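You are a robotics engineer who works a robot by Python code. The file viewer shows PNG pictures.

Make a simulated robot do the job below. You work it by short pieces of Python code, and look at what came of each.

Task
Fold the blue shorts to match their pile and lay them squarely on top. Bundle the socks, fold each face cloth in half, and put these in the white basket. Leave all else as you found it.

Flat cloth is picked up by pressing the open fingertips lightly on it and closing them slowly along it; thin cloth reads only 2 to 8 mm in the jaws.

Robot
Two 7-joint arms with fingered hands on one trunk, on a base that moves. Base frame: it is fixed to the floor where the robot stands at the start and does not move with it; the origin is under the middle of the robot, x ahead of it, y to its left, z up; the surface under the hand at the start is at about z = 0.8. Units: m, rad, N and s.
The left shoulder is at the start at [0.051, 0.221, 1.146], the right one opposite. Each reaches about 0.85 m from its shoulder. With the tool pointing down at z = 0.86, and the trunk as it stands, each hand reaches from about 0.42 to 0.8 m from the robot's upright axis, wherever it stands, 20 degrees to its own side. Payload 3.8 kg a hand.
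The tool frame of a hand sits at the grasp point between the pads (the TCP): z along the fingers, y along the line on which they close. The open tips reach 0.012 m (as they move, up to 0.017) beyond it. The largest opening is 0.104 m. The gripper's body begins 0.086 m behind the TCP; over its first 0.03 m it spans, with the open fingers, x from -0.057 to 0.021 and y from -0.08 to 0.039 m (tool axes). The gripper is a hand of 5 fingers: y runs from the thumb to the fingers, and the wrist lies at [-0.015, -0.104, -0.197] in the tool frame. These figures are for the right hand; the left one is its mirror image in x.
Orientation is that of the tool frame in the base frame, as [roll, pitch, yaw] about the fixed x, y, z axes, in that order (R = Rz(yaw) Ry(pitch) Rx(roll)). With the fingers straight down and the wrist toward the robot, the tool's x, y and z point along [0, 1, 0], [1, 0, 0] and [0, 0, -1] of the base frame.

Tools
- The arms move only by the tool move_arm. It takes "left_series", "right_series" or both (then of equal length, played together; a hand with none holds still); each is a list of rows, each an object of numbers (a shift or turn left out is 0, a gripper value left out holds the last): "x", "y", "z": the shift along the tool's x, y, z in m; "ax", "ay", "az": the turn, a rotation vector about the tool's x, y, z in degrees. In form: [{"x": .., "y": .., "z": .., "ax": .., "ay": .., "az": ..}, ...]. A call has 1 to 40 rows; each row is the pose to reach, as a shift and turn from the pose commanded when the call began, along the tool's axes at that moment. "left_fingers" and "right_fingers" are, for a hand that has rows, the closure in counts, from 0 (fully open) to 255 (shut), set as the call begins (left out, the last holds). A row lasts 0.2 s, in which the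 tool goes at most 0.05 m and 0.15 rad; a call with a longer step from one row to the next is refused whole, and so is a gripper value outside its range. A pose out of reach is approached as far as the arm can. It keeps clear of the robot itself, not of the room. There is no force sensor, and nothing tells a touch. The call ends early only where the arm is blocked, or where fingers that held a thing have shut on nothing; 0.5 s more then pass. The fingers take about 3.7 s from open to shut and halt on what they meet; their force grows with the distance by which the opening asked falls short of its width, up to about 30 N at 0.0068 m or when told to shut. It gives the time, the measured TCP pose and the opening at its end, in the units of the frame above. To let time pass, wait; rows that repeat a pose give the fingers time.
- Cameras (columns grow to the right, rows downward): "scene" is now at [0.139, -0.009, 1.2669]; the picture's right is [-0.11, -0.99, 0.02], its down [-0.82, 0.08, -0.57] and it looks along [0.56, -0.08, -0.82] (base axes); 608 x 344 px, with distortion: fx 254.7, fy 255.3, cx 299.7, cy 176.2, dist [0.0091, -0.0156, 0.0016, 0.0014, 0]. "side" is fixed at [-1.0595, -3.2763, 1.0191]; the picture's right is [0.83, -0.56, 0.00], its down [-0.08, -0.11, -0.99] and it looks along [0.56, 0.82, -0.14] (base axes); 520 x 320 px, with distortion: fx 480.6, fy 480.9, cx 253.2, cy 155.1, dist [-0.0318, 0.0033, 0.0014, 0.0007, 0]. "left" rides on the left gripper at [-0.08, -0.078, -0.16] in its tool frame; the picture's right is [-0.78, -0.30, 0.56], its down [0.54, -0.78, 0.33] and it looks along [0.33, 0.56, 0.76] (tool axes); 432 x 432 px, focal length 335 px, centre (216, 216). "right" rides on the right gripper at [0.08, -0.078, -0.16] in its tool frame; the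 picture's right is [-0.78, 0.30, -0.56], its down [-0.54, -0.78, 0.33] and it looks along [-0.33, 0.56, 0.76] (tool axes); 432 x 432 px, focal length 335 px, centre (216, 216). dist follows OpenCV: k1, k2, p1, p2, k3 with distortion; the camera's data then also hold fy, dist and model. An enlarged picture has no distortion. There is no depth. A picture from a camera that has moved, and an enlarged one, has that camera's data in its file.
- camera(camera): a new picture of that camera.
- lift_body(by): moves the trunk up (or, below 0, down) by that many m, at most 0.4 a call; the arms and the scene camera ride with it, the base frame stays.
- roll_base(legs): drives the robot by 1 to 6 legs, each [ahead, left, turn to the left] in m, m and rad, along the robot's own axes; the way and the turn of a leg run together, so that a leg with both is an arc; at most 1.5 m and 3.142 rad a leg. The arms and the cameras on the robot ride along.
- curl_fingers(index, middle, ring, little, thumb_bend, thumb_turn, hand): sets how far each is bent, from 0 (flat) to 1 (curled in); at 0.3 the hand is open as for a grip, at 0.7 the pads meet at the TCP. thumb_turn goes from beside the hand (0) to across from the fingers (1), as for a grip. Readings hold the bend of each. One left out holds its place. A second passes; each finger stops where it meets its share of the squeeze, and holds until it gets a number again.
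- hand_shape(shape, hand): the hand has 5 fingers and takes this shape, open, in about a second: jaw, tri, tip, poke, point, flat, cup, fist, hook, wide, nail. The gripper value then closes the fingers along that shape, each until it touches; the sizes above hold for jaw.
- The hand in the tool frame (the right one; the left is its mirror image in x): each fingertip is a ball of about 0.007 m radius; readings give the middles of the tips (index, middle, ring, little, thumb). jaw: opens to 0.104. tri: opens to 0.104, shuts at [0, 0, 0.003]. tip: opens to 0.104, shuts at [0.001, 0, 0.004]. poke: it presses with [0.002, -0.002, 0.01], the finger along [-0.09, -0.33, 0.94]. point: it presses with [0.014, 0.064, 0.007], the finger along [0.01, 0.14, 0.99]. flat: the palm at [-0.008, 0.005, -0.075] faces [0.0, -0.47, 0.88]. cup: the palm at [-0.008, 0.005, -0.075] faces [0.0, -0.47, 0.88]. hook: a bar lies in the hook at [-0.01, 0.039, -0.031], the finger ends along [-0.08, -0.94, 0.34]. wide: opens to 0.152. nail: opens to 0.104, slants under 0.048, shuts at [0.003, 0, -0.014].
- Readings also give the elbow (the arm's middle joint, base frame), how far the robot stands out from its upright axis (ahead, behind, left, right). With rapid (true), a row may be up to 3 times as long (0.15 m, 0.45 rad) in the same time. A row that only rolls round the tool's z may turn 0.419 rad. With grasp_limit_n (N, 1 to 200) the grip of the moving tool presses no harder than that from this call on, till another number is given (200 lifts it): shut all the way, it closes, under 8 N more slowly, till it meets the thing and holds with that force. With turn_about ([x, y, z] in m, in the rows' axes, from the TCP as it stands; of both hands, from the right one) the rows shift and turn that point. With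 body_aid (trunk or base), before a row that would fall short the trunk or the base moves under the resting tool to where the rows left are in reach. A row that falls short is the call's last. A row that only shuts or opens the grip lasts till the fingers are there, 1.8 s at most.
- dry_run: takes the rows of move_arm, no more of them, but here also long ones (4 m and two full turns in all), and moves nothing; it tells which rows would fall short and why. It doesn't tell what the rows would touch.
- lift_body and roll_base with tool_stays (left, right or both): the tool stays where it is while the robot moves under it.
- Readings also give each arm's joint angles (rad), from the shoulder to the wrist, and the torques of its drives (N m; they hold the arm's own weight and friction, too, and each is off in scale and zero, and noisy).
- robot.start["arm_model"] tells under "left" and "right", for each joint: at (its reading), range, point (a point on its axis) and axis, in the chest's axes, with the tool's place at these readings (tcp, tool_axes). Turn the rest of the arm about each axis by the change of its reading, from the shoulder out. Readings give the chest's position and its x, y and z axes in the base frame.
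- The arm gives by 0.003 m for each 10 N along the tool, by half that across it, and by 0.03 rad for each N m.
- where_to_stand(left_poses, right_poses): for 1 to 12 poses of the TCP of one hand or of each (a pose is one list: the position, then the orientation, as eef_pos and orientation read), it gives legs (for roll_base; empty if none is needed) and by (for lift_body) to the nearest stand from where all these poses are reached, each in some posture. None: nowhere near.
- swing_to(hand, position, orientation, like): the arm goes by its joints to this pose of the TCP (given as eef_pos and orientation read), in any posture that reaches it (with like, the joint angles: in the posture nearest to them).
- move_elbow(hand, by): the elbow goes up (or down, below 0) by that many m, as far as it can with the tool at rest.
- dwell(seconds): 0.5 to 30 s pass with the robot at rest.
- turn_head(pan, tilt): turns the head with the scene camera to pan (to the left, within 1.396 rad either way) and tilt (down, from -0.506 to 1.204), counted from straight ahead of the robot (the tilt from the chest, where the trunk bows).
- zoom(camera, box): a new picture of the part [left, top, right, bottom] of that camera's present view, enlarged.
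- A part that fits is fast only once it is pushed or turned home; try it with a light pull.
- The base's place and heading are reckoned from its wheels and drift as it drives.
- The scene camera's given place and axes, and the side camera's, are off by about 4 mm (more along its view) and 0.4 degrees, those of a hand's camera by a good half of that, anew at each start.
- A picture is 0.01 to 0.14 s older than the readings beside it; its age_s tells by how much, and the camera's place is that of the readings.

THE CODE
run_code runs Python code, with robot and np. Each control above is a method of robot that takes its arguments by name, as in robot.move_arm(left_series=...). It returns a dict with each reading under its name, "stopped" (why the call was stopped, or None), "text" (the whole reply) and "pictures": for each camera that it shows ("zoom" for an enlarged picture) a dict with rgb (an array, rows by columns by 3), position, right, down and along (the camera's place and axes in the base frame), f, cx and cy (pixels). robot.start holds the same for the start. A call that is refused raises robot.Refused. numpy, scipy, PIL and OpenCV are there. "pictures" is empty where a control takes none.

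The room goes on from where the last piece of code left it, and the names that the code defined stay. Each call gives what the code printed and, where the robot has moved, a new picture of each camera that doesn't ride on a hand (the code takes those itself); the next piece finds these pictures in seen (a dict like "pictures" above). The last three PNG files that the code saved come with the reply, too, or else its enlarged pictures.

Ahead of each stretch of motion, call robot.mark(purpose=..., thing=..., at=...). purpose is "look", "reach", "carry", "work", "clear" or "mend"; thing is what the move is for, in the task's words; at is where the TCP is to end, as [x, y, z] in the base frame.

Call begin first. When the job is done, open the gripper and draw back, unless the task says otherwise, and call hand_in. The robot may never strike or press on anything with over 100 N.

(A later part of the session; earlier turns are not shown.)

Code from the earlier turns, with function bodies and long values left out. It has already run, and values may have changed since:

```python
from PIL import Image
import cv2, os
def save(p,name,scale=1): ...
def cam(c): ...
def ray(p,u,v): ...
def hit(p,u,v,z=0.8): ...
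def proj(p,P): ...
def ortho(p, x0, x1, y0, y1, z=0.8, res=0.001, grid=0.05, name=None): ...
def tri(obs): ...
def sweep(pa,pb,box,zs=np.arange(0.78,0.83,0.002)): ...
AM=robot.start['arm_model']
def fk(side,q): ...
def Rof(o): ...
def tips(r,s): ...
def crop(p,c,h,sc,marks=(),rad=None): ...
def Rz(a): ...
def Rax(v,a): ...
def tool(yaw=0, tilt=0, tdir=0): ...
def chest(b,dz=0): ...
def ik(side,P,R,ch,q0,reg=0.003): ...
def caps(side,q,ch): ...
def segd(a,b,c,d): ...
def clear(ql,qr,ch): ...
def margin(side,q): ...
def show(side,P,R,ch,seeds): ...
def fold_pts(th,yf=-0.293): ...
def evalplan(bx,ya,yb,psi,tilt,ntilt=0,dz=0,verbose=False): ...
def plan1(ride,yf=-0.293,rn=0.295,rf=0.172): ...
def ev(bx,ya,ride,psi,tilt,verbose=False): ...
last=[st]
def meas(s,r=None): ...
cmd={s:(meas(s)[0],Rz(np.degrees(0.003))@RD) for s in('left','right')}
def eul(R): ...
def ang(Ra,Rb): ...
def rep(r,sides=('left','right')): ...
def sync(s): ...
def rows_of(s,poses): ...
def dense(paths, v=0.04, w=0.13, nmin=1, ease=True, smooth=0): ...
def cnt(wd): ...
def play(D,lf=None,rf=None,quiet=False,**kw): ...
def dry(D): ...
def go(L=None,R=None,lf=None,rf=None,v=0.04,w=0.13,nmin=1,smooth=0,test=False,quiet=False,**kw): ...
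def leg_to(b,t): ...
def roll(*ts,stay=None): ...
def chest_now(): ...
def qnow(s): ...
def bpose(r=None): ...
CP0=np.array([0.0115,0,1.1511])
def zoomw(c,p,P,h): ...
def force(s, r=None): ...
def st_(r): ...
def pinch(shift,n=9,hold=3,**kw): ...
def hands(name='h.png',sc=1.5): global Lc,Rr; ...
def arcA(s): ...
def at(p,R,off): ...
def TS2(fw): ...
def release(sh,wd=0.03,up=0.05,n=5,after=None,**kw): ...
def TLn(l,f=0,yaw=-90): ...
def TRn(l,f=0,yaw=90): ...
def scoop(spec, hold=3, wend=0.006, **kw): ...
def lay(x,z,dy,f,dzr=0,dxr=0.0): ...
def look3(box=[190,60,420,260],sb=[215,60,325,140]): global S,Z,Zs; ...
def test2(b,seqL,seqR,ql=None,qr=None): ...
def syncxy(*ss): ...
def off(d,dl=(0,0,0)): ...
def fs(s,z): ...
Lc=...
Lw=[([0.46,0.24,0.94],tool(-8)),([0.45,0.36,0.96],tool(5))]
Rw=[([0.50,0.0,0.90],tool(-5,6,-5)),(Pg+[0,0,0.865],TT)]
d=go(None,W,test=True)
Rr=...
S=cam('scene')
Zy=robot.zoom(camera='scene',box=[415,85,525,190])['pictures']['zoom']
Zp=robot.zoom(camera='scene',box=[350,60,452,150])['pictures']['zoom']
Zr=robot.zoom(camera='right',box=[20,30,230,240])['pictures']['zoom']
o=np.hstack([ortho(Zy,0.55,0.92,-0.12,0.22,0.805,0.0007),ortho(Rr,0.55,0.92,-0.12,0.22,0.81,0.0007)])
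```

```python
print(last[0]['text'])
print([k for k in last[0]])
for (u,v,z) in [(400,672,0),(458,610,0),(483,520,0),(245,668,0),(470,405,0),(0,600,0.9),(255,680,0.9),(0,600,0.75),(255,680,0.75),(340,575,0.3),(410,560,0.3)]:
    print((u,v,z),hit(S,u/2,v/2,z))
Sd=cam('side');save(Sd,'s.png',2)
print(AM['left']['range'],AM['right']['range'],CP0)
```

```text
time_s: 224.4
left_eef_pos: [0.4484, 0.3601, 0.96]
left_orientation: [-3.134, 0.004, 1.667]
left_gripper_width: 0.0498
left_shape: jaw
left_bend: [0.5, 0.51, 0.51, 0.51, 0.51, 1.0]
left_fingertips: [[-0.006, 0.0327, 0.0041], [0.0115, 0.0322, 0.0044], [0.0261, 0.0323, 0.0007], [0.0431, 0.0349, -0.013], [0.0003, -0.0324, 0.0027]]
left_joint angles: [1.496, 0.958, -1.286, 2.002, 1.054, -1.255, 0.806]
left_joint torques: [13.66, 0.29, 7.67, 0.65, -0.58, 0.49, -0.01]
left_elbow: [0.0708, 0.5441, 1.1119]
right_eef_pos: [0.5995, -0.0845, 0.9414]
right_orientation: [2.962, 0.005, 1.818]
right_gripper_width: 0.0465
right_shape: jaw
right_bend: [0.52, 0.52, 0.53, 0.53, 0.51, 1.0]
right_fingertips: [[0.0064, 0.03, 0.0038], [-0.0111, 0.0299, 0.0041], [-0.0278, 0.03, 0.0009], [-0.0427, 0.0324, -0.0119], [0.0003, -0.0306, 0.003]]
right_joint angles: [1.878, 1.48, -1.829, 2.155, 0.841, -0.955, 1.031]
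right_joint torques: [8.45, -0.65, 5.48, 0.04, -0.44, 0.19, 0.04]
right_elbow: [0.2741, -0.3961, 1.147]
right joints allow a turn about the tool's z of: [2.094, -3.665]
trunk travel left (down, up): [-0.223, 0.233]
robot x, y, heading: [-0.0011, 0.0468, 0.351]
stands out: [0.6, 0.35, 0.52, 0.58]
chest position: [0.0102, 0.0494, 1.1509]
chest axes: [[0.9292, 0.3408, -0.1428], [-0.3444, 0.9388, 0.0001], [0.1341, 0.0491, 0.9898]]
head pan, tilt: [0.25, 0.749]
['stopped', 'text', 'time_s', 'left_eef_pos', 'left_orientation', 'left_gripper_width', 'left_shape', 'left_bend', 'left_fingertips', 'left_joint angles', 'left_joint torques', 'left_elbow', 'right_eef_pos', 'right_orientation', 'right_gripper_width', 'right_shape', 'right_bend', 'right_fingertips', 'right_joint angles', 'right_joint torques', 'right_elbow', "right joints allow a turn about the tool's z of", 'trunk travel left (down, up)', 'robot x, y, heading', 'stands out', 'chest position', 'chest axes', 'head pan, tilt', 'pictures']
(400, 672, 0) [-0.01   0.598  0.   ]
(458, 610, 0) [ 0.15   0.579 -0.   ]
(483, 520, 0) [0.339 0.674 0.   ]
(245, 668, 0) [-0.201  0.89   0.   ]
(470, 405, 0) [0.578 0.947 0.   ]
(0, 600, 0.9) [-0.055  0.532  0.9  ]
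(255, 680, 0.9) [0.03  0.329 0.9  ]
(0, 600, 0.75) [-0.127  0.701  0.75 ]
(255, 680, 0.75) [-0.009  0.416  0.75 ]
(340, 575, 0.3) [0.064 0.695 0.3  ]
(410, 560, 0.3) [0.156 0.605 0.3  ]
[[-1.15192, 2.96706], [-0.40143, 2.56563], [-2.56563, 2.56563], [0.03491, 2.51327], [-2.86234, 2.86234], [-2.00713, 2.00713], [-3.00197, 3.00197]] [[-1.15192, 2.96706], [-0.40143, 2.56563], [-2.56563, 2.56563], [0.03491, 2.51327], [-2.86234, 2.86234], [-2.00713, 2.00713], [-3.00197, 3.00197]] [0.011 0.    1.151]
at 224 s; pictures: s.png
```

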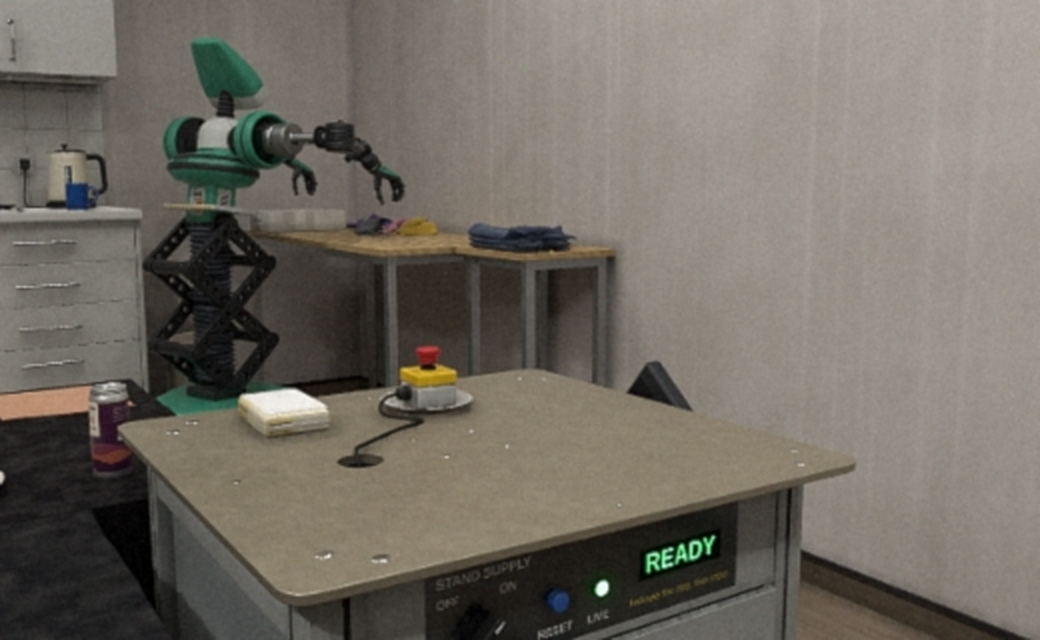

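```python
Zs=robot.zoom(camera='side',box=[55,85,215,215])['pictures']['zoom'];save(np.clip(Zs['rgb']*1.6,0,255),'s.png',2.6)
print(Zs['rgb'].shape,Zs['f'])
for P in [(0,0.046,0.7),(0,0.046,0.9),(0,0.046,0.3),(0.3,-0.6,0.8),(0.3,0.0,0.8),(0.3,0.7,0.8),(0.3,-0.6,0.75)]:
    print(P,proj(Zs,np.array([P]))*2.6)
print(robot.start['text'][:1500])
```

```text
(321, 520, 3) 1179.3
(0, 0.046, 0.7) [[521.74  323.799]]
(0, 0.046, 0.9) [[514.269 140.12 ]]
(0, 0.046, 0.3) [[536.323 682.357]]
(0.3, -0.6, 0.8) [[1036.877  256.909]]
(0.3, 0.0, 0.8) [[794.184 224.716]]
(0.3, 0.7, 0.8) [[585.539 197.04 ]]
(0.3, -0.6, 0.75) [[1037.784  308.219]]
time_s: 0.0
left_eef_pos: [0.5584, 0.1368, 0.9717]
left_orientation: [-3.131, -0.002, 1.573]
left_gripper_width: 0.1036
left_shape: jaw
left_bend: [0.3, 0.3, 0.3, 0.3, 0.3, 0.97]
left_fingertips: [[-0.0061, 0.0576, 0.0029], [0.0116, 0.0594, 0.0036], [0.027, 0.06, 0.0003], [0.0425, 0.0571, -0.0188], [-0.0001, -0.0595, 0.0023]]
left_joint angles: [1.049, 0.576, -0.693, 1.892, 0.616, -1.705, 0.756]
left_joint torques: [15.22, 0.83, 6.07, 3.43, -0.53, 0.62, 0.01]
left_elbow: [0.266, 0.3638, 1.0059]
right_eef_pos: [0.5057, -0.3045, 0.9855]
right_orientation: [3.133, 0.0, 1.573]
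right_gripper_width: 0.1036
right_shape: jaw
right_bend: [0.3, 0.3, 0.3, 0.3, 0.3, 0.97]
right_fingertips: [[0.0063, 0.0577, 0.0031], [-0.0113, 0.0589, 0.0033], [-0.0278, 0.0586, 0.0003], [-0.0429, 0.0571, -0.0188], [-0.0003, -0.0593, 0.0023]]
right_joint angles: [0.848, 1.255, -0.499, 2.089, -2.072, 1.367, -2.485]
right_joint torques: [9.46, 6.09, 5.4, 1.47, -0.32, -0.48, 0.06]
right_elbow: [0.1381, -0.4941, 1.0829]
trunk travel left (down, up): [-0.224, 0.233]
robot x, y, heading: [0.003, -0.0015, 0.003]
stands out: [0.64, 0.38, 0.44, 0.57]
chest position: [0.0115, -0.0002, 1.1511]
chest axes: [[0.9898, 0.0, -0.1424], [0.0, 1.0, 0.0001], [0.1424, 0.0, 0.9898]]
head pan, tilt: [-0.112, 0.826]
at 224 s; pictures: s.png
```

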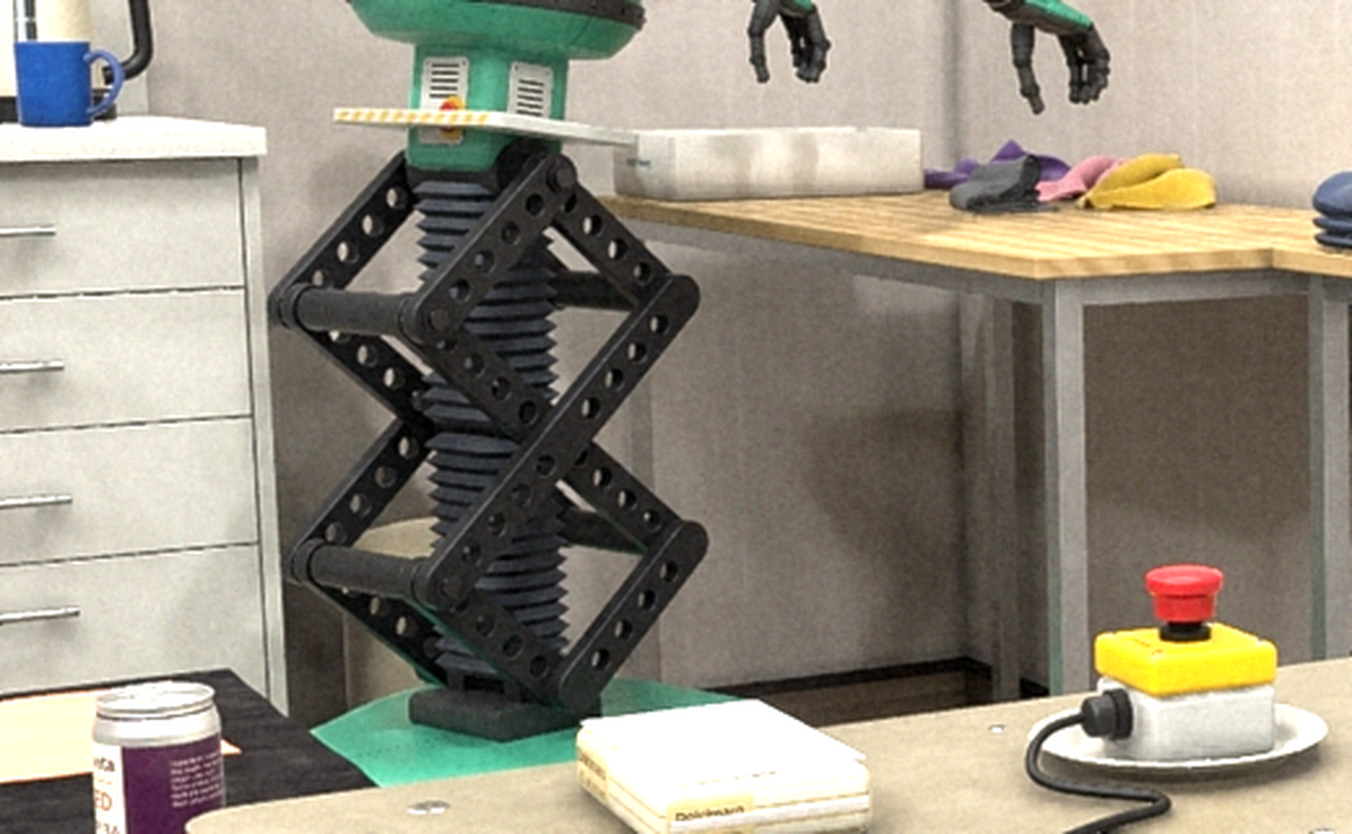

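```python
def pair(c,psi,half,fwd,yl=-18,yr=5,ll=6,lr=6):
    Q=Rz(psi);F=Rax([0,-1,0],fwd);c=np.array(c,float)
    return (c+Q@[0,half,0],Q@F@tool(yl,ll,-90)),(c-Q@[0,half,0],Q@F@tool(yr,lr,90))
qL=np.array(last[0]['left_joint angles']);qR=np.array(last[0]['right_joint angles'])
for b in [(0.085,0.06,50),(0.085,0.06,58),(0.085,0.06,66)]:
    seq=[pair((0.50,0.56,1.02),75,0.095,25),pair((0.515,0.645,0.99),83,0.095,35),pair((0.515,0.65,0.915),83,0.095,35),pair((0.507,0.59,0.85),83,0.095,15),pair((0.503,0.56,0.96),83,0.095,15)]
    test2(b,[s[0] for s in seq],[s[1] for s in seq]);print()
seq=[pair((0.60,-0.13,0.82),0,0.095,0),pair((0.60,-0.13,1.0),0,0.095,10)]
test2((0.06,-0.04,0),[s[0] for s in seq],[s[1] for s in seq])
test2((0.06,-0.04,-10),[s[0] for s in seq],[s[1] for s in seq])
```

```text
(0.085, 0.06, 50) L [ 1.13  0.49 -0.9   1.92  0.15 -1.56  0.97] 0.0 R [ 1.14  0.49 -0.66  1.47  0.94 -0.95  0.06] 0.0 [0.044 0.196]
   (0.085, 0.06, 50) L [ 1.12  0.47 -0.99  1.7  -0.12 -1.41  1.08] 0.0 R [ 1.27  0.2  -0.65  0.84  1.33 -0.65 -0.63] 0.0 [0.044 0.192]
   (0.085, 0.06, 50) L [ 1.02  0.47 -1.05  1.62 -0.23 -1.29  1.21] 0.0 R [ 1.21  0.12 -0.59  0.66  1.47 -0.58 -0.93] 0.0 [0.044 0.179]
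   (0.085, 0.06, 50) L [ 0.93  0.44 -0.98  1.65  0.04 -1.38  1.18] 0.0 R [ 1.19  0.24 -0.8   0.8   1.24 -0.79 -0.5 ] 0.0 [0.044 0.187]
   (0.085, 0.06, 50) L [ 1.07  0.41 -0.91  1.83  0.15 -1.65  1.09] 0.0 R [ 1.25  0.41 -0.79  1.15  1.19 -0.99 -0.23] 0.0 [0.044 0.189]

   (0.085, 0.06, 58) L [ 1.19  0.32 -0.97  1.78  0.14 -1.49  0.94] 0.0 R [ 1.02  0.71 -0.57  1.63  0.95 -0.95  0.14] 0.0 [0.044 0.188]
   (0.085, 0.06, 58) L [ 1.18  0.28 -1.06  1.55 -0.12 -1.33  1.07] 0.0 R [ 1.15  0.45 -0.62  1.1   1.26 -0.65 -0.45] 0.0 [0.044 0.189]
   (0.085, 0.06, 58) L [ 1.09  0.28 -1.12  1.46 -0.23 -1.22  1.19] 0.0 R [ 1.06  0.39 -0.6   0.97  1.38 -0.55 -0.68] 0.0 [0.044 0.181]
   (0.085, 0.06, 58) L [ 1.    0.26 -1.05  1.5   0.03 -1.31  1.14] 0.0 R [ 1.06  0.49 -0.74  1.07  1.2  -0.79 -0.34] 0.0 [0.044 0.172]
   (0.085, 0.06, 58) L [ 1.12  0.23 -0.98  1.68  0.13 -1.58  1.05] 0.0 R [ 1.14  0.64 -0.7   1.35  1.18 -1.   -0.13] 0.0 [0.044 0.178]

   (0.085, 0.06, 66) L [ 1.24  0.14 -1.04  1.64  0.15 -1.41  0.91] 0.0 R [ 0.86  0.95 -0.44  1.76  0.99 -0.92  0.23] 0.0 [0.044 0.176]
   (0.085, 0.06, 66) L [ 1.24  0.09 -1.12  1.38 -0.12 -1.24  1.06] 0.0 R [ 1.01  0.69 -0.55  1.3   1.24 -0.64 -0.31] 0.0 [0.044 0.171]
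   (0.085, 0.06, 66) L [ 1.15  0.09 -1.19  1.29 -0.23 -1.13  1.18] 0.0 R [ 0.92  0.63 -0.55  1.19  1.34 -0.52 -0.51] 0.0 [0.044 0.162]
   (0.085, 0.06, 66) L [ 1.06  0.07 -1.12  1.34  0.04 -1.23  1.1 ] 0.0 R [ 0.92  0.72 -0.66  1.26  1.2  -0.78 -0.23] 0.0 [0.044 0.153]
   (0.085, 0.06, 66) L [ 1.17  0.06 -1.03  1.54  0.14 -1.51  1.02] 0.0 R [ 0.99  0.87 -0.6   1.51  1.21 -0.98 -0.06] 0.0 [0.044 0.162]

   (0.06, -0.04, 0) L [ 0.86  0.45 -0.95  1.75  0.5  -1.22  0.71] 0.0 R [ 0.68  0.85 -0.71  1.91  0.65 -1.15  0.72] 0.0 [0.044 0.18 ]
   (0.06, -0.04, 0) L [ 1.09  0.43 -0.83  1.97  0.57 -1.51  0.73] 0.0 R [ 0.9   0.91 -0.56  2.12  0.79 -1.4   0.75] 0.0 [0.044 0.187]
   (0.06, -0.04, -10) L [ 0.75  0.67 -0.84  1.92  0.5  -1.23  0.81] 0.0 R [ 0.83  0.6  -0.84  1.74  0.63 -1.18  0.6 ] 0.0 [0.044 0.19 ]
   (0.06, -0.04, -10) L [ 1.    0.66 -0.71  2.13  0.6  -1.55  0.81] 0.0 R [ 1.04  0.63 -0.7   1.96  0.72 -1.42  0.65] 0.0 [0.044 0.192]
at 224 s; pictures: none, as the robot has not moved
```

```python
RLy=TLn(6,26,-88);RRy=TRn(6,14,45)
pLy=np.array([0.776,0.125,0.811]);pRy=np.array([0.724,-0.014,0.82])
test2((0.06,-0.02,0),[(pLy,RLy)],[(pRy,RRy)])
robot.mark(purpose='reach',thing='yellow face cloth',at=pLy.tolist())
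r=roll((0.06,-0.02,0))
Lw=[(pLy+[-0.03,0.005,0.075],RLy)];Rw=[(pRy+[-0.02,-0.01,0.06],RRy)]
d=go(Lw,Rw,test=True)
if 'every row is in reach' in d['text']:
    go(Lw,Rw,lf=cnt(0.038),rf=cnt(0.038))
    r=robot.turn_head(pan=0.0,tilt=0.6);last[0]=r
    hands();S=cam('scene')
```

```text
(0.06, -0.02, 0) L [ 1.27  0.25 -0.77  0.45  1.62 -1.09 -1.91] 0.0 R [ 1.03  0.33 -0.99  1.26  0.77 -0.7  -0.1 ] 0.0 [0.079 0.183]
Traceback (most recent call last):
  File "code99", line 5, in <module>
    r=roll((0.06,-0.02,0))
  File "code14", line 84, in roll
    cmd[s]=(Q@(cmd[s][0]-[b0[0],b0[1],0])+[b1[0],b1[1],0],Q@cmd[s][1])
               ~~~~~~~~~^~~~~~~~~~~~~~~~
TypeError: unsupported operand type(s) for -: 'list' and 'list'
at 226 s; pictures: scene, side
```

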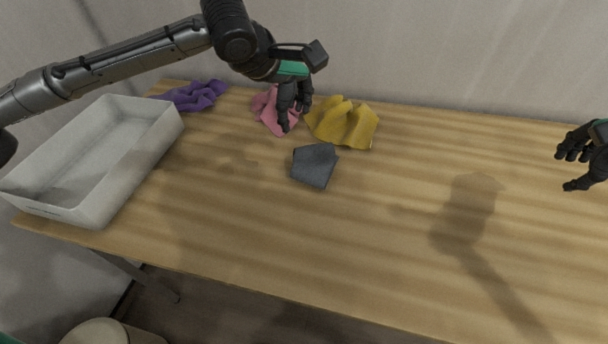

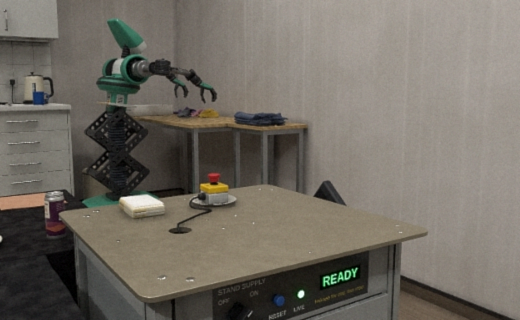

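```python
r=robot.camera(camera='scene');print(list(r.keys()))
if 'left_eef_pos' in r:
    last[0]=r;sync('left');sync('right');rep(r)
Zy2=robot.zoom(camera='scene',box=[280,75,400,175])['pictures']['zoom'];save(np.clip(Zy2['rgb']*1.35,0,255),'a.png',2)
o=np.hstack([ortho(Zy,0.55,0.92,-0.12,0.22,0.81,0.0007),ortho(Zy2,0.55,0.92,-0.12,0.22,0.81,0.0007)]);save(np.clip(o*1.3,0,255),'b.png',1.3)
hands()
```

```text
['stopped', 'text', 'taken', 'pictures']
at 226 s; pictures: a.png, b.png, h.png
```

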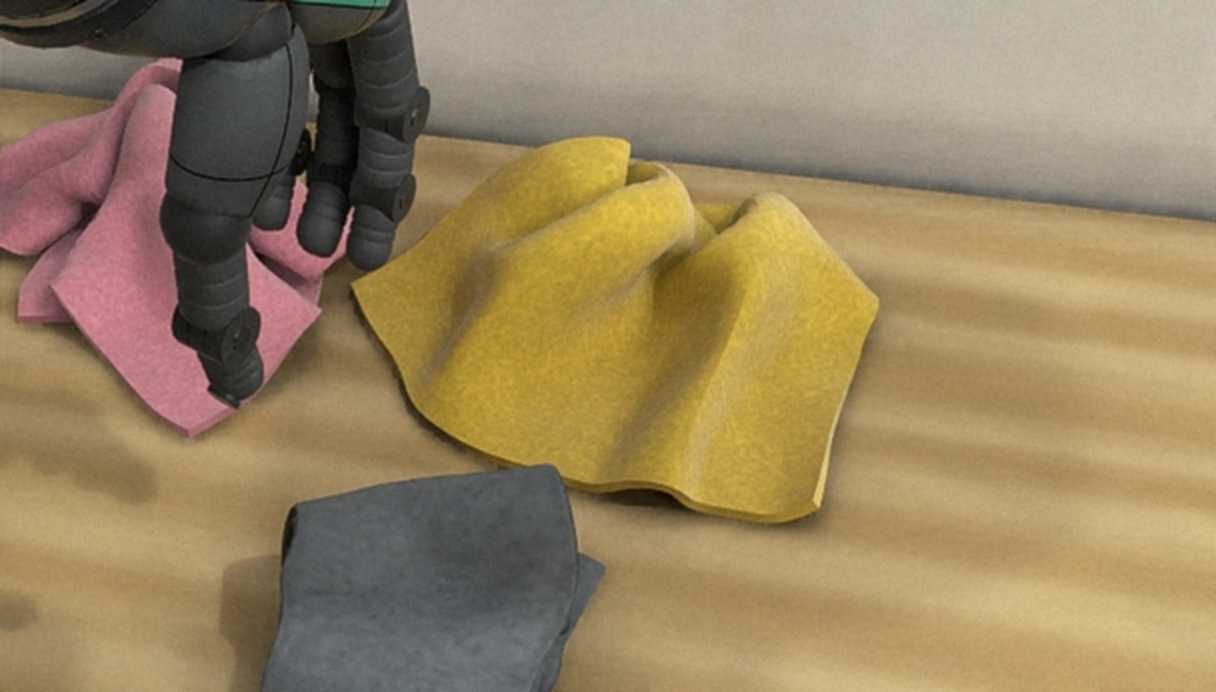

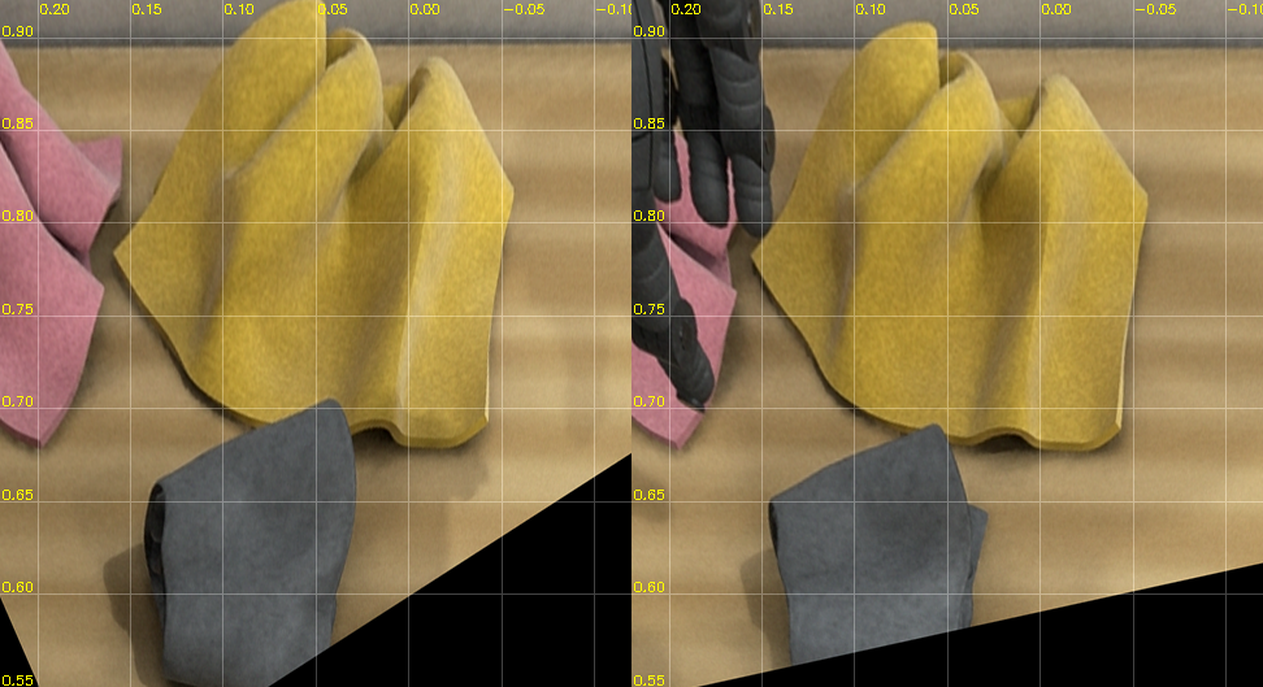

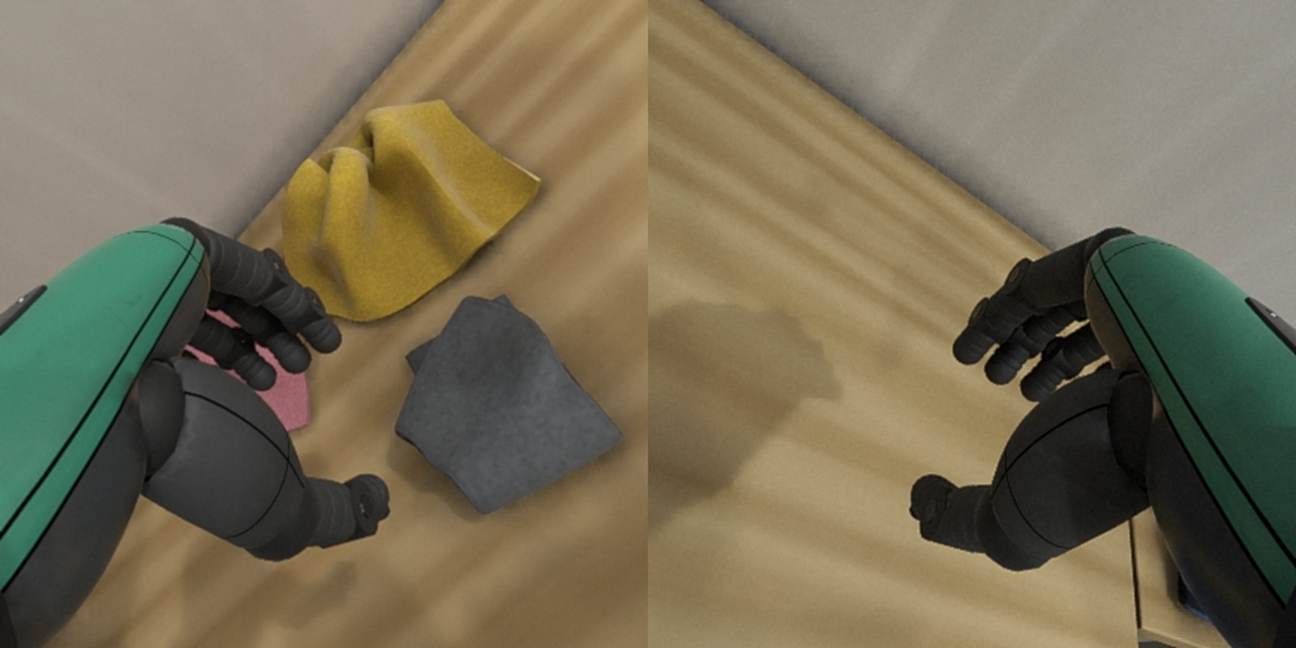

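```python
robot.mark(purpose='reach',thing='yellow face cloth',at=[0.776,0.125,0.811])
r=robot.turn_head(pan=0.0,tilt=0.65);last[0]=r;sync('left');sync('right');rep(r)
RLy=TLn(6,31,-85);RRy=TRn(6,14,45)
pLy=np.array([0.775,0.123,0.811]);pRy=np.array([0.722,-0.016,0.82])
Lw=[(pLy+[-0.03,0.005,0.075],RLy)];Rw=[(pRy+[-0.02,-0.01,0.06],RRy)]
d=go(Lw+[(pLy,RLy)],Rw+[(pRy,RRy)],test=True)
if 'every row is in reach' in d['text']:
    go(Lw,Rw,lf=cnt(0.038),rf=cnt(0.038))
    hands();S=cam('scene')
```

```text
t 227.5 stopped None base [ 0.059 -0.018 -0.   ] chest z 1.1509
  L [0.589 0.123 0.96 ] err mm [0. 0. 0.] rot 0.000 w 0.0498 q [ 1.5   0.96 -1.29  2.    1.05 -1.25  0.81] elb [0.299 0.426 1.112]
  R [ 0.578 -0.347  0.941] err mm [0. 0. 0.] rot 0.000 w 0.0465 q [ 1.88  1.48 -1.83  2.15  0.84 -0.96  1.03] elb [ 0.166 -0.527  1.147]
14 rows: every row is in reach
left fingertips at the last pose, as now bent (base frame): [[0.773, 0.089, 0.809], [0.787, 0.091, 0.818], [0.8, 0.093, 0.828], [0.806, 0.092, 0.849], [0.776, 0.154, 0.804]]
right fingertips at the last pose, as now bent (base frame): [[0.739, 0.008, 0.823], [0.751, -0.004, 0.826], [0.761, -0.016, 0.833], [0.769, -0.026, 0.848], [0.703, -0.039, 0.809]]
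t 230.9 stopped None base [ 0.06  -0.018 -0.   ] chest z 1.1501
  L [0.746 0.127 0.885] err mm [ 0.6 -1.  -0.7] rot 0.004 w 0.0383 q [ 1.32  0.66 -1.18  1.14  1.88 -0.84 -1.54] elb [0.343 0.361 1.059]
  R [ 0.703 -0.027  0.88 ] err mm [ 0.5 -1.  -0.4] rot 0.001 w 0.0386 q [ 1.77  0.52 -1.95  1.49  0.97 -0.39  0.62] elb [ 0.378 -0.36   1.149]
at 231 s; pictures: scene, side, h.png
```

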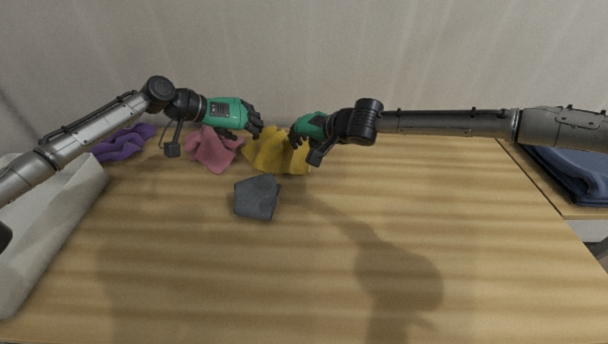

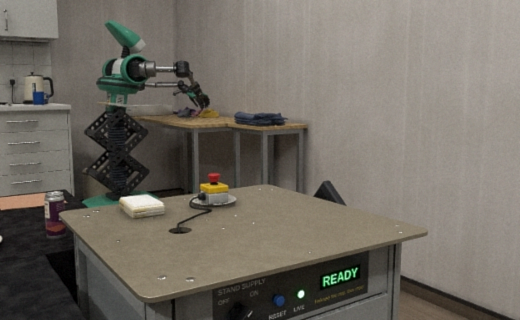

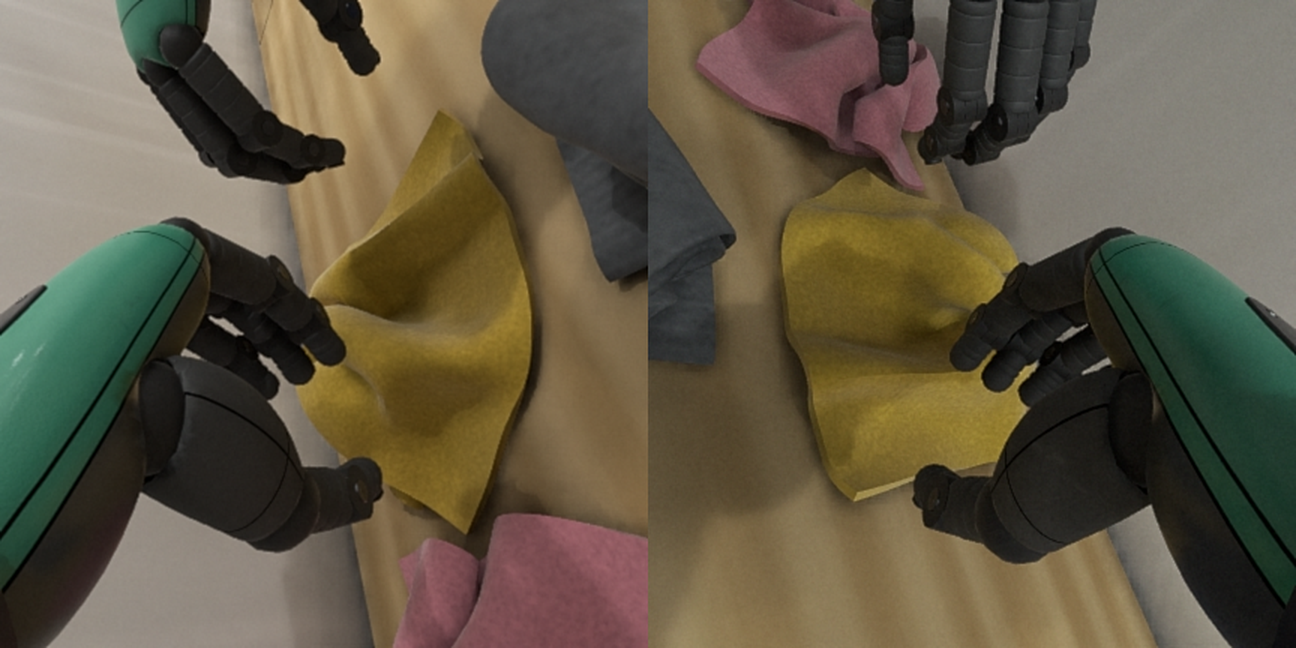

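```python
def T2(a,b): 
    P,e=tri([(Lc,a[0]/1.5,a[1]/1.5),(Rr,(b[0]-648)/1.5,b[1]/1.5)]);return P,round(float(e[0]),4)
print('A',T2((468,534),(864,168)),hit(Lc,468/1.5,534/1.5,0.803))
print('B',T2((440,111),(856,500)),hit(Rr,(856-648)/1.5,500/1.5,0.813))
Zl=robot.zoom(camera='left',box=[200,220,380,400])['pictures']['zoom'];save(np.clip(Zl['rgb']*1.5,0,255),'a.png',2)
def mark_tips(p,side,P,R,w,sc=1.5,im=None,off=0):
    m=1 if side=='right' else -1
    T=np.array([[0.006*m,w/2+0.0075,0.004],[-0.011*m,w/2+0.0075,0.004],[-0.027*m,w/2+0.0075,0],[0,-w/2-0.0075,0.003]])@R.T+P
    uv=proj(p,T-[0,0,0.005])*sc
    for u,v in uv: cv2.circle(im,(int(u)+off,int(v)),5,(255,0,0),2)
    return T
im=np.array(Image.open('h.png').convert('RGB'))
print(mark_tips(Lc,'left',pLy,RLy,0.038,im=im));print(mark_tips(Rr,'right',pRy,RRy,0.038,im=im,off=648))
save(im,'h2.png')
```

```text
A (array([0.792, 0.16 , 0.807]), 0.0049) [0.789 0.16  0.803]
B (array([ 0.692, -0.04 ,  0.813]), 0.0034) [ 0.696 -0.041  0.813]
[[0.772 0.096 0.808]
 [0.787 0.097 0.817]
 [0.799 0.099 0.828]
 [0.776 0.149 0.805]]
[[ 0.737  0.007  0.822]
 [ 0.748 -0.005  0.825]
 [ 0.758 -0.016  0.832]
 [ 0.706 -0.034  0.81 ]]
at 231 s; pictures: a.png, h2.png
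```

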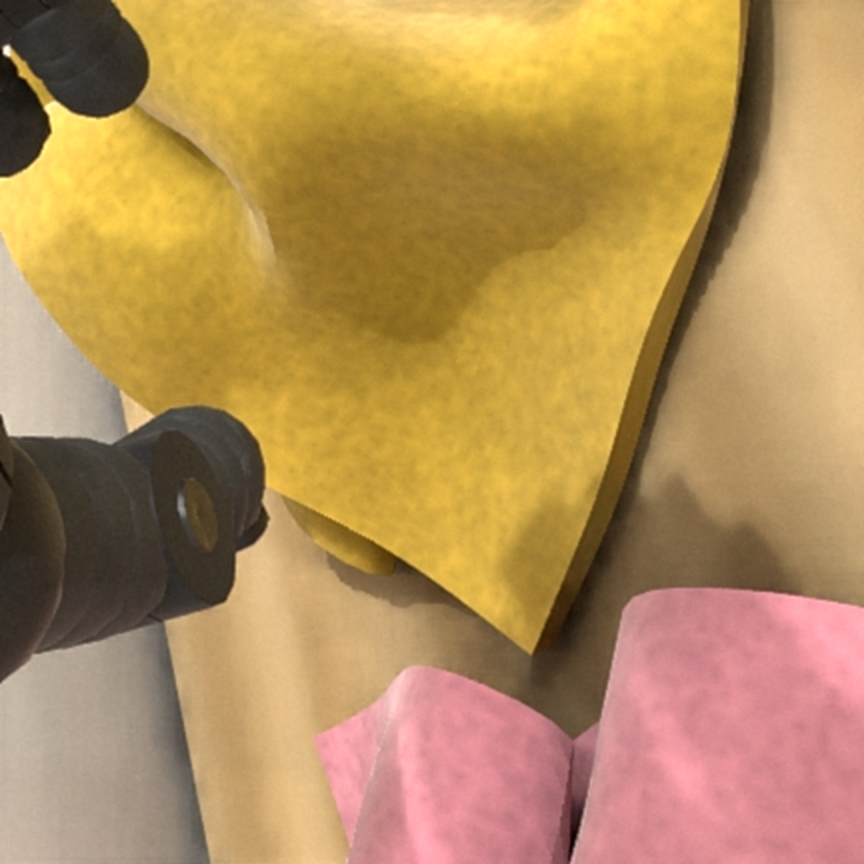

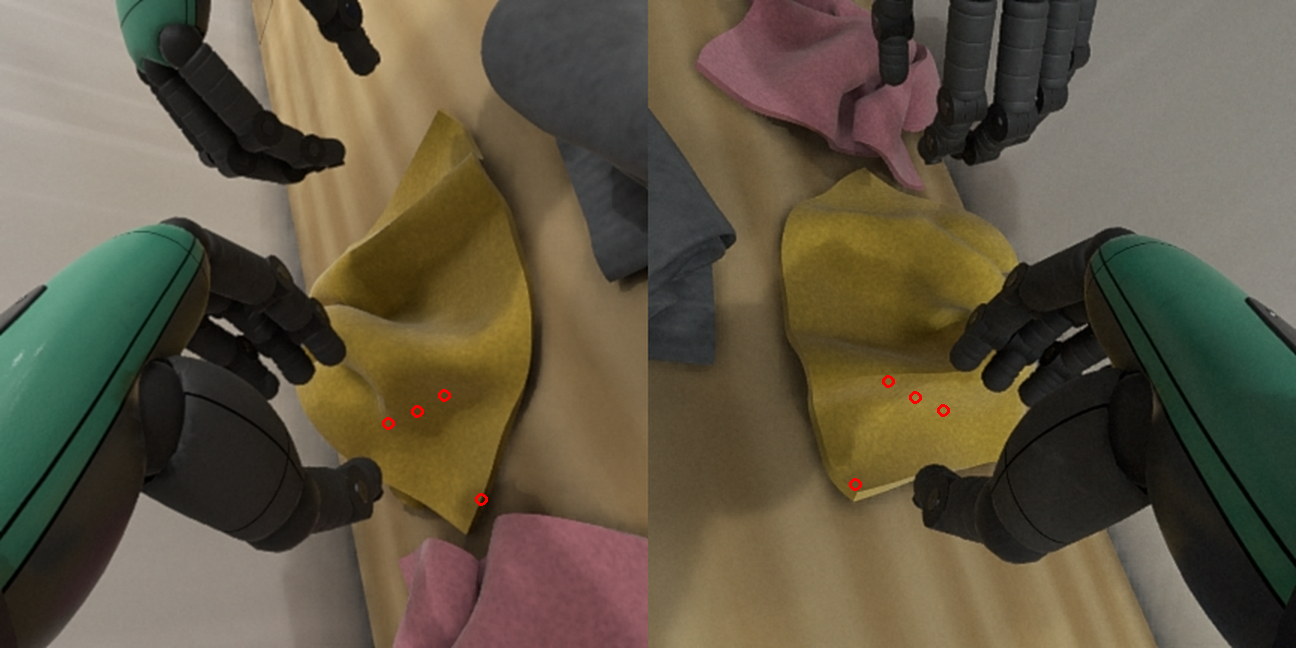

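```python
RLy=TLn(4,31,-90);RRy=TRn(-3,13,45)
pLy=np.array([0.774,0.117,0.810]);pRy=np.array([0.723,-0.013,0.8185])
Lw=[(pLy+[-0.003,0,0.03],RLy),(pLy,RLy)];Rw=[(pRy+[-0.003,0,0.025],RRy),(pRy,RRy)]
d=go(Lw,Rw,test=True)
if 'every row is in reach' in d['text']:
    r=go(Lw,Rw,v=0.02);st_(r)
    hands()
```

```text
4 rows: every row is in reach
left fingertips at the last pose, as now bent (base frame): [[0.77, 0.09, 0.805], [0.785, 0.09, 0.814], [0.797, 0.089, 0.825], [0.804, 0.088, 0.845], [0.777, 0.143, 0.806]]
right fingertips at the last pose, as now bent (base frame): [[0.738, 0.008, 0.817], [0.751, -0.003, 0.819], [0.761, -0.015, 0.826], [0.771, -0.024, 0.84], [0.705, -0.033, 0.813]]
t 232.6 stopped None base [ 0.058 -0.018 -0.   ] chest z 1.1504
  L [0.773 0.116 0.811] err mm [-0.6 -1.2  1.2] rot 0.003 w 0.0383 q [ 1.29  0.39 -1.14  0.7   1.88 -0.9  -1.85] elb [0.371 0.289 1.04 ]
  R [ 0.723 -0.014  0.821] err mm [-0.4 -1.   2.5] rot 0.005 w 0.0389 q [ 1.7   0.29 -2.    1.15  1.37 -0.45  0.27] elb [ 0.398 -0.296  1.129]
    left z 0.8112 dz 1.2 Fz -21.8 w 0.0383 tq [16.73, 1.81, 4.46, 2.6, 0.36, 0.31, 0.12] tipz [0.805 0.815 0.808]
    right z 0.8210 dz 2.5 Fz -19.9 w 0.0389 tq [15.31, 0.28, 3.67, -1.16, -0.08, 0.13, 0.06] tipz [0.819 0.821 0.815]
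at 233 s; pictures: scene, side, h.png
```

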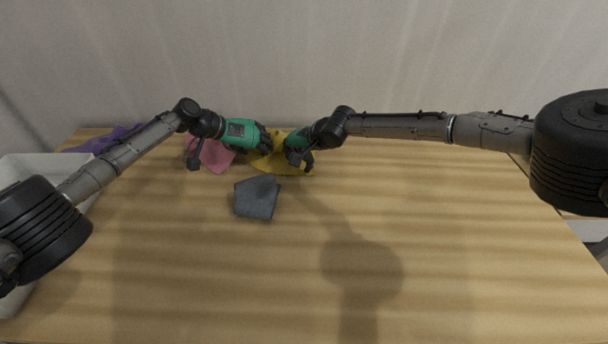

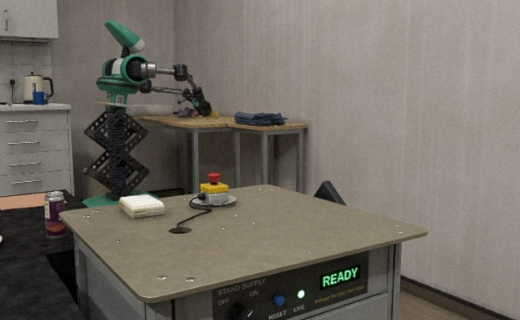

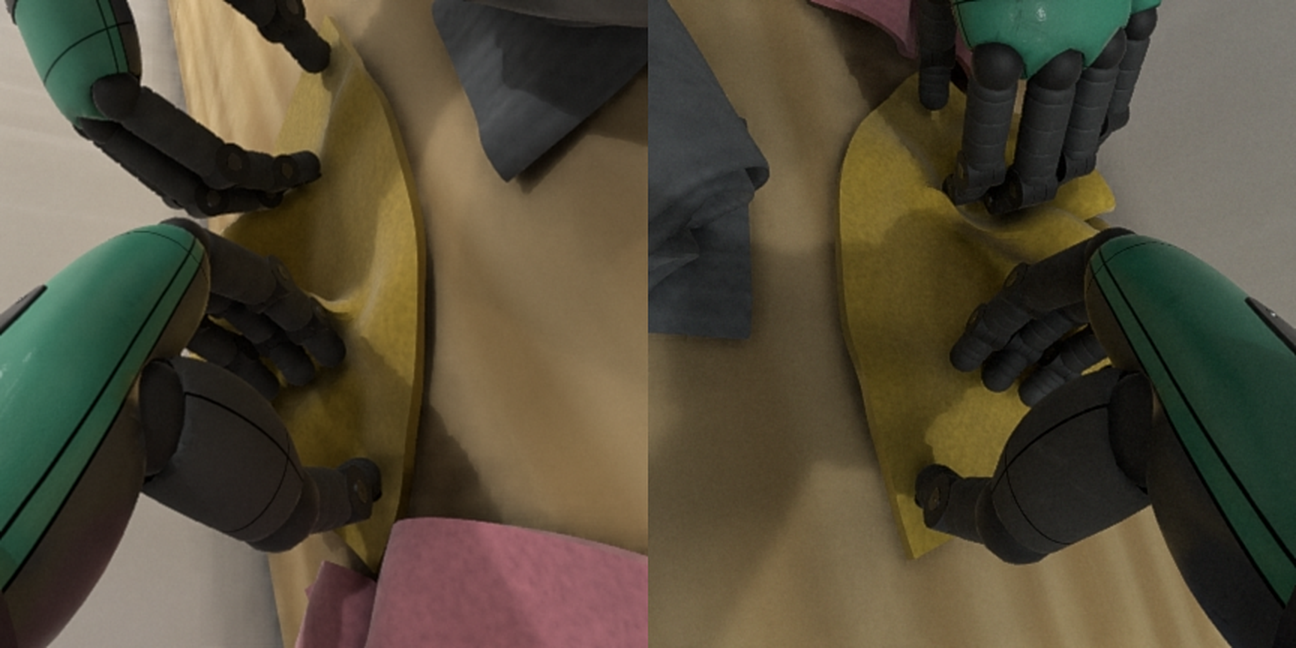

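```python
robot.mark(purpose='work',thing='yellow face cloth',at=[0.76,0.11,0.87])
pinch({'left':[0,-0.008,-0.002],'right':[0.005,0.005,-0.0005]},n=6,hold=3)
Lw=[(cmd['left'][0]+[-0.008,0,0.055],RLy)];Rw=[(cmd['right'][0]+[0,-0.015,0.055],RRy)]
r=go(Lw,Rw,v=0.02)
hands()
```

```text
left z 0.8115 dz 3.5 Fz -18.9 w 0.0 tq [15.22, 1.34, 3.05, 1.69, -0.17, 0.17, 0.11] tipz [0.804 0.814 0.808]
    right z 0.8191 dz 1.1 Fz -21.2 w 0.0 tq [16.1, 0.78, 4.12, -1.23, -0.08, 0.28, 0.1] tipz [0.815 0.816 0.818]
t 236.3 stopped None base [ 0.06  -0.017 -0.   ] chest z 1.1502
  L [0.767 0.108 0.863] err mm [ 0.9 -0.5  0.1] rot 0.002 w 0.0 q [ 1.36  0.5  -1.2   0.91  1.86 -0.89 -1.66] elb [0.367 0.318 1.06 ]
  R [ 0.729 -0.024  0.873] err mm [ 0.5 -1.   0.4] rot 0.004 w 0.0 q [ 1.79  0.34 -1.96  1.22  1.46 -0.52  0.2 ] elb [ 0.395 -0.311  1.155]
at 236 s; pictures: scene, side, h.png
```

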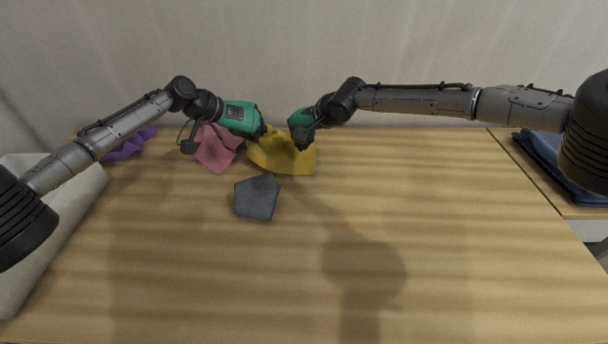

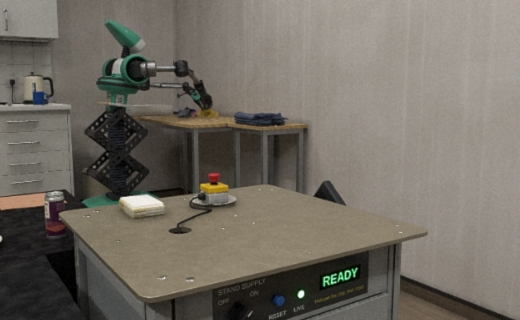

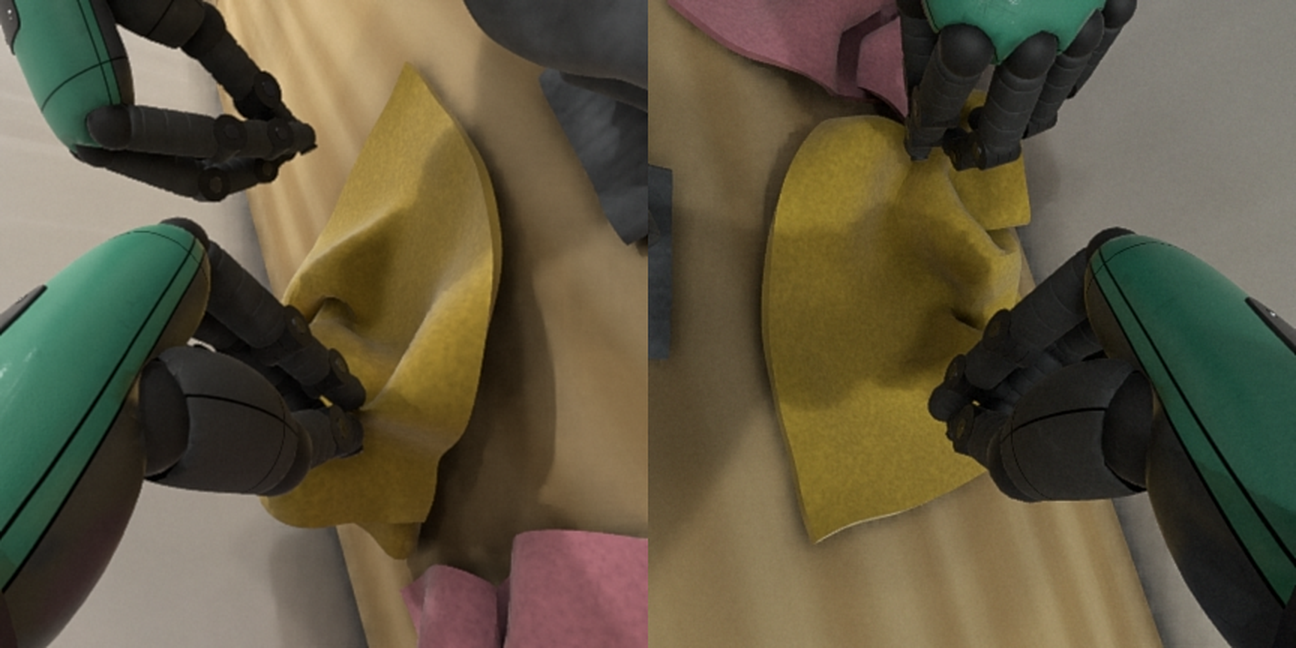

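```python
print('B',T2((408,63),(816,543)),hit(Rr,(816-648)/1.5,543/1.5,0.81))
Zy3=robot.zoom(camera='scene',box=[230,110,340,200])['pictures']['zoom'];save(np.clip(Zy3['rgb']*1.35,0,255),'a.png',2)
o=np.hstack([ortho(Zy3,0.62,0.88,-0.10,0.18,0.808,0.0006),ortho(Rr,0.62,0.88,-0.10,0.18,0.81,0.0006),ortho(Lc,0.62,0.88,-0.10,0.18,0.803,0.0006)]);save(np.clip(o*1.5,0,255),'b.png',1)
print(last[0]['left_fingertips'],last[0]['right_fingertips'],last[0]['left_bend'],last[0]['right_bend'])
```

```text
B (array([ 0.688, -0.054,  0.807]), 0.0038) [ 0.691 -0.054  0.81 ]
[[-0.0067, 0.0057, 0.0055], [0.0112, 0.0059, 0.0043], [0.0275, -0.0001, 0.0007], [0.0426, 0.0025, -0.0114], [0.0011, -0.0093, 0.004]] [[0.0071, 0.0024, 0.0039], [-0.0125, 0.0035, 0.0039], [-0.0278, 0.0043, -0.0005], [-0.0434, 0.0062, -0.012], [-0.0018, -0.0002, 0.001]] [0.68, 0.7, 0.72, 0.72, 0.7, 1.0] [0.71, 0.71, 0.71, 0.71, 0.7, 1.0]
at 236 s; pictures: a.png, b.png
```

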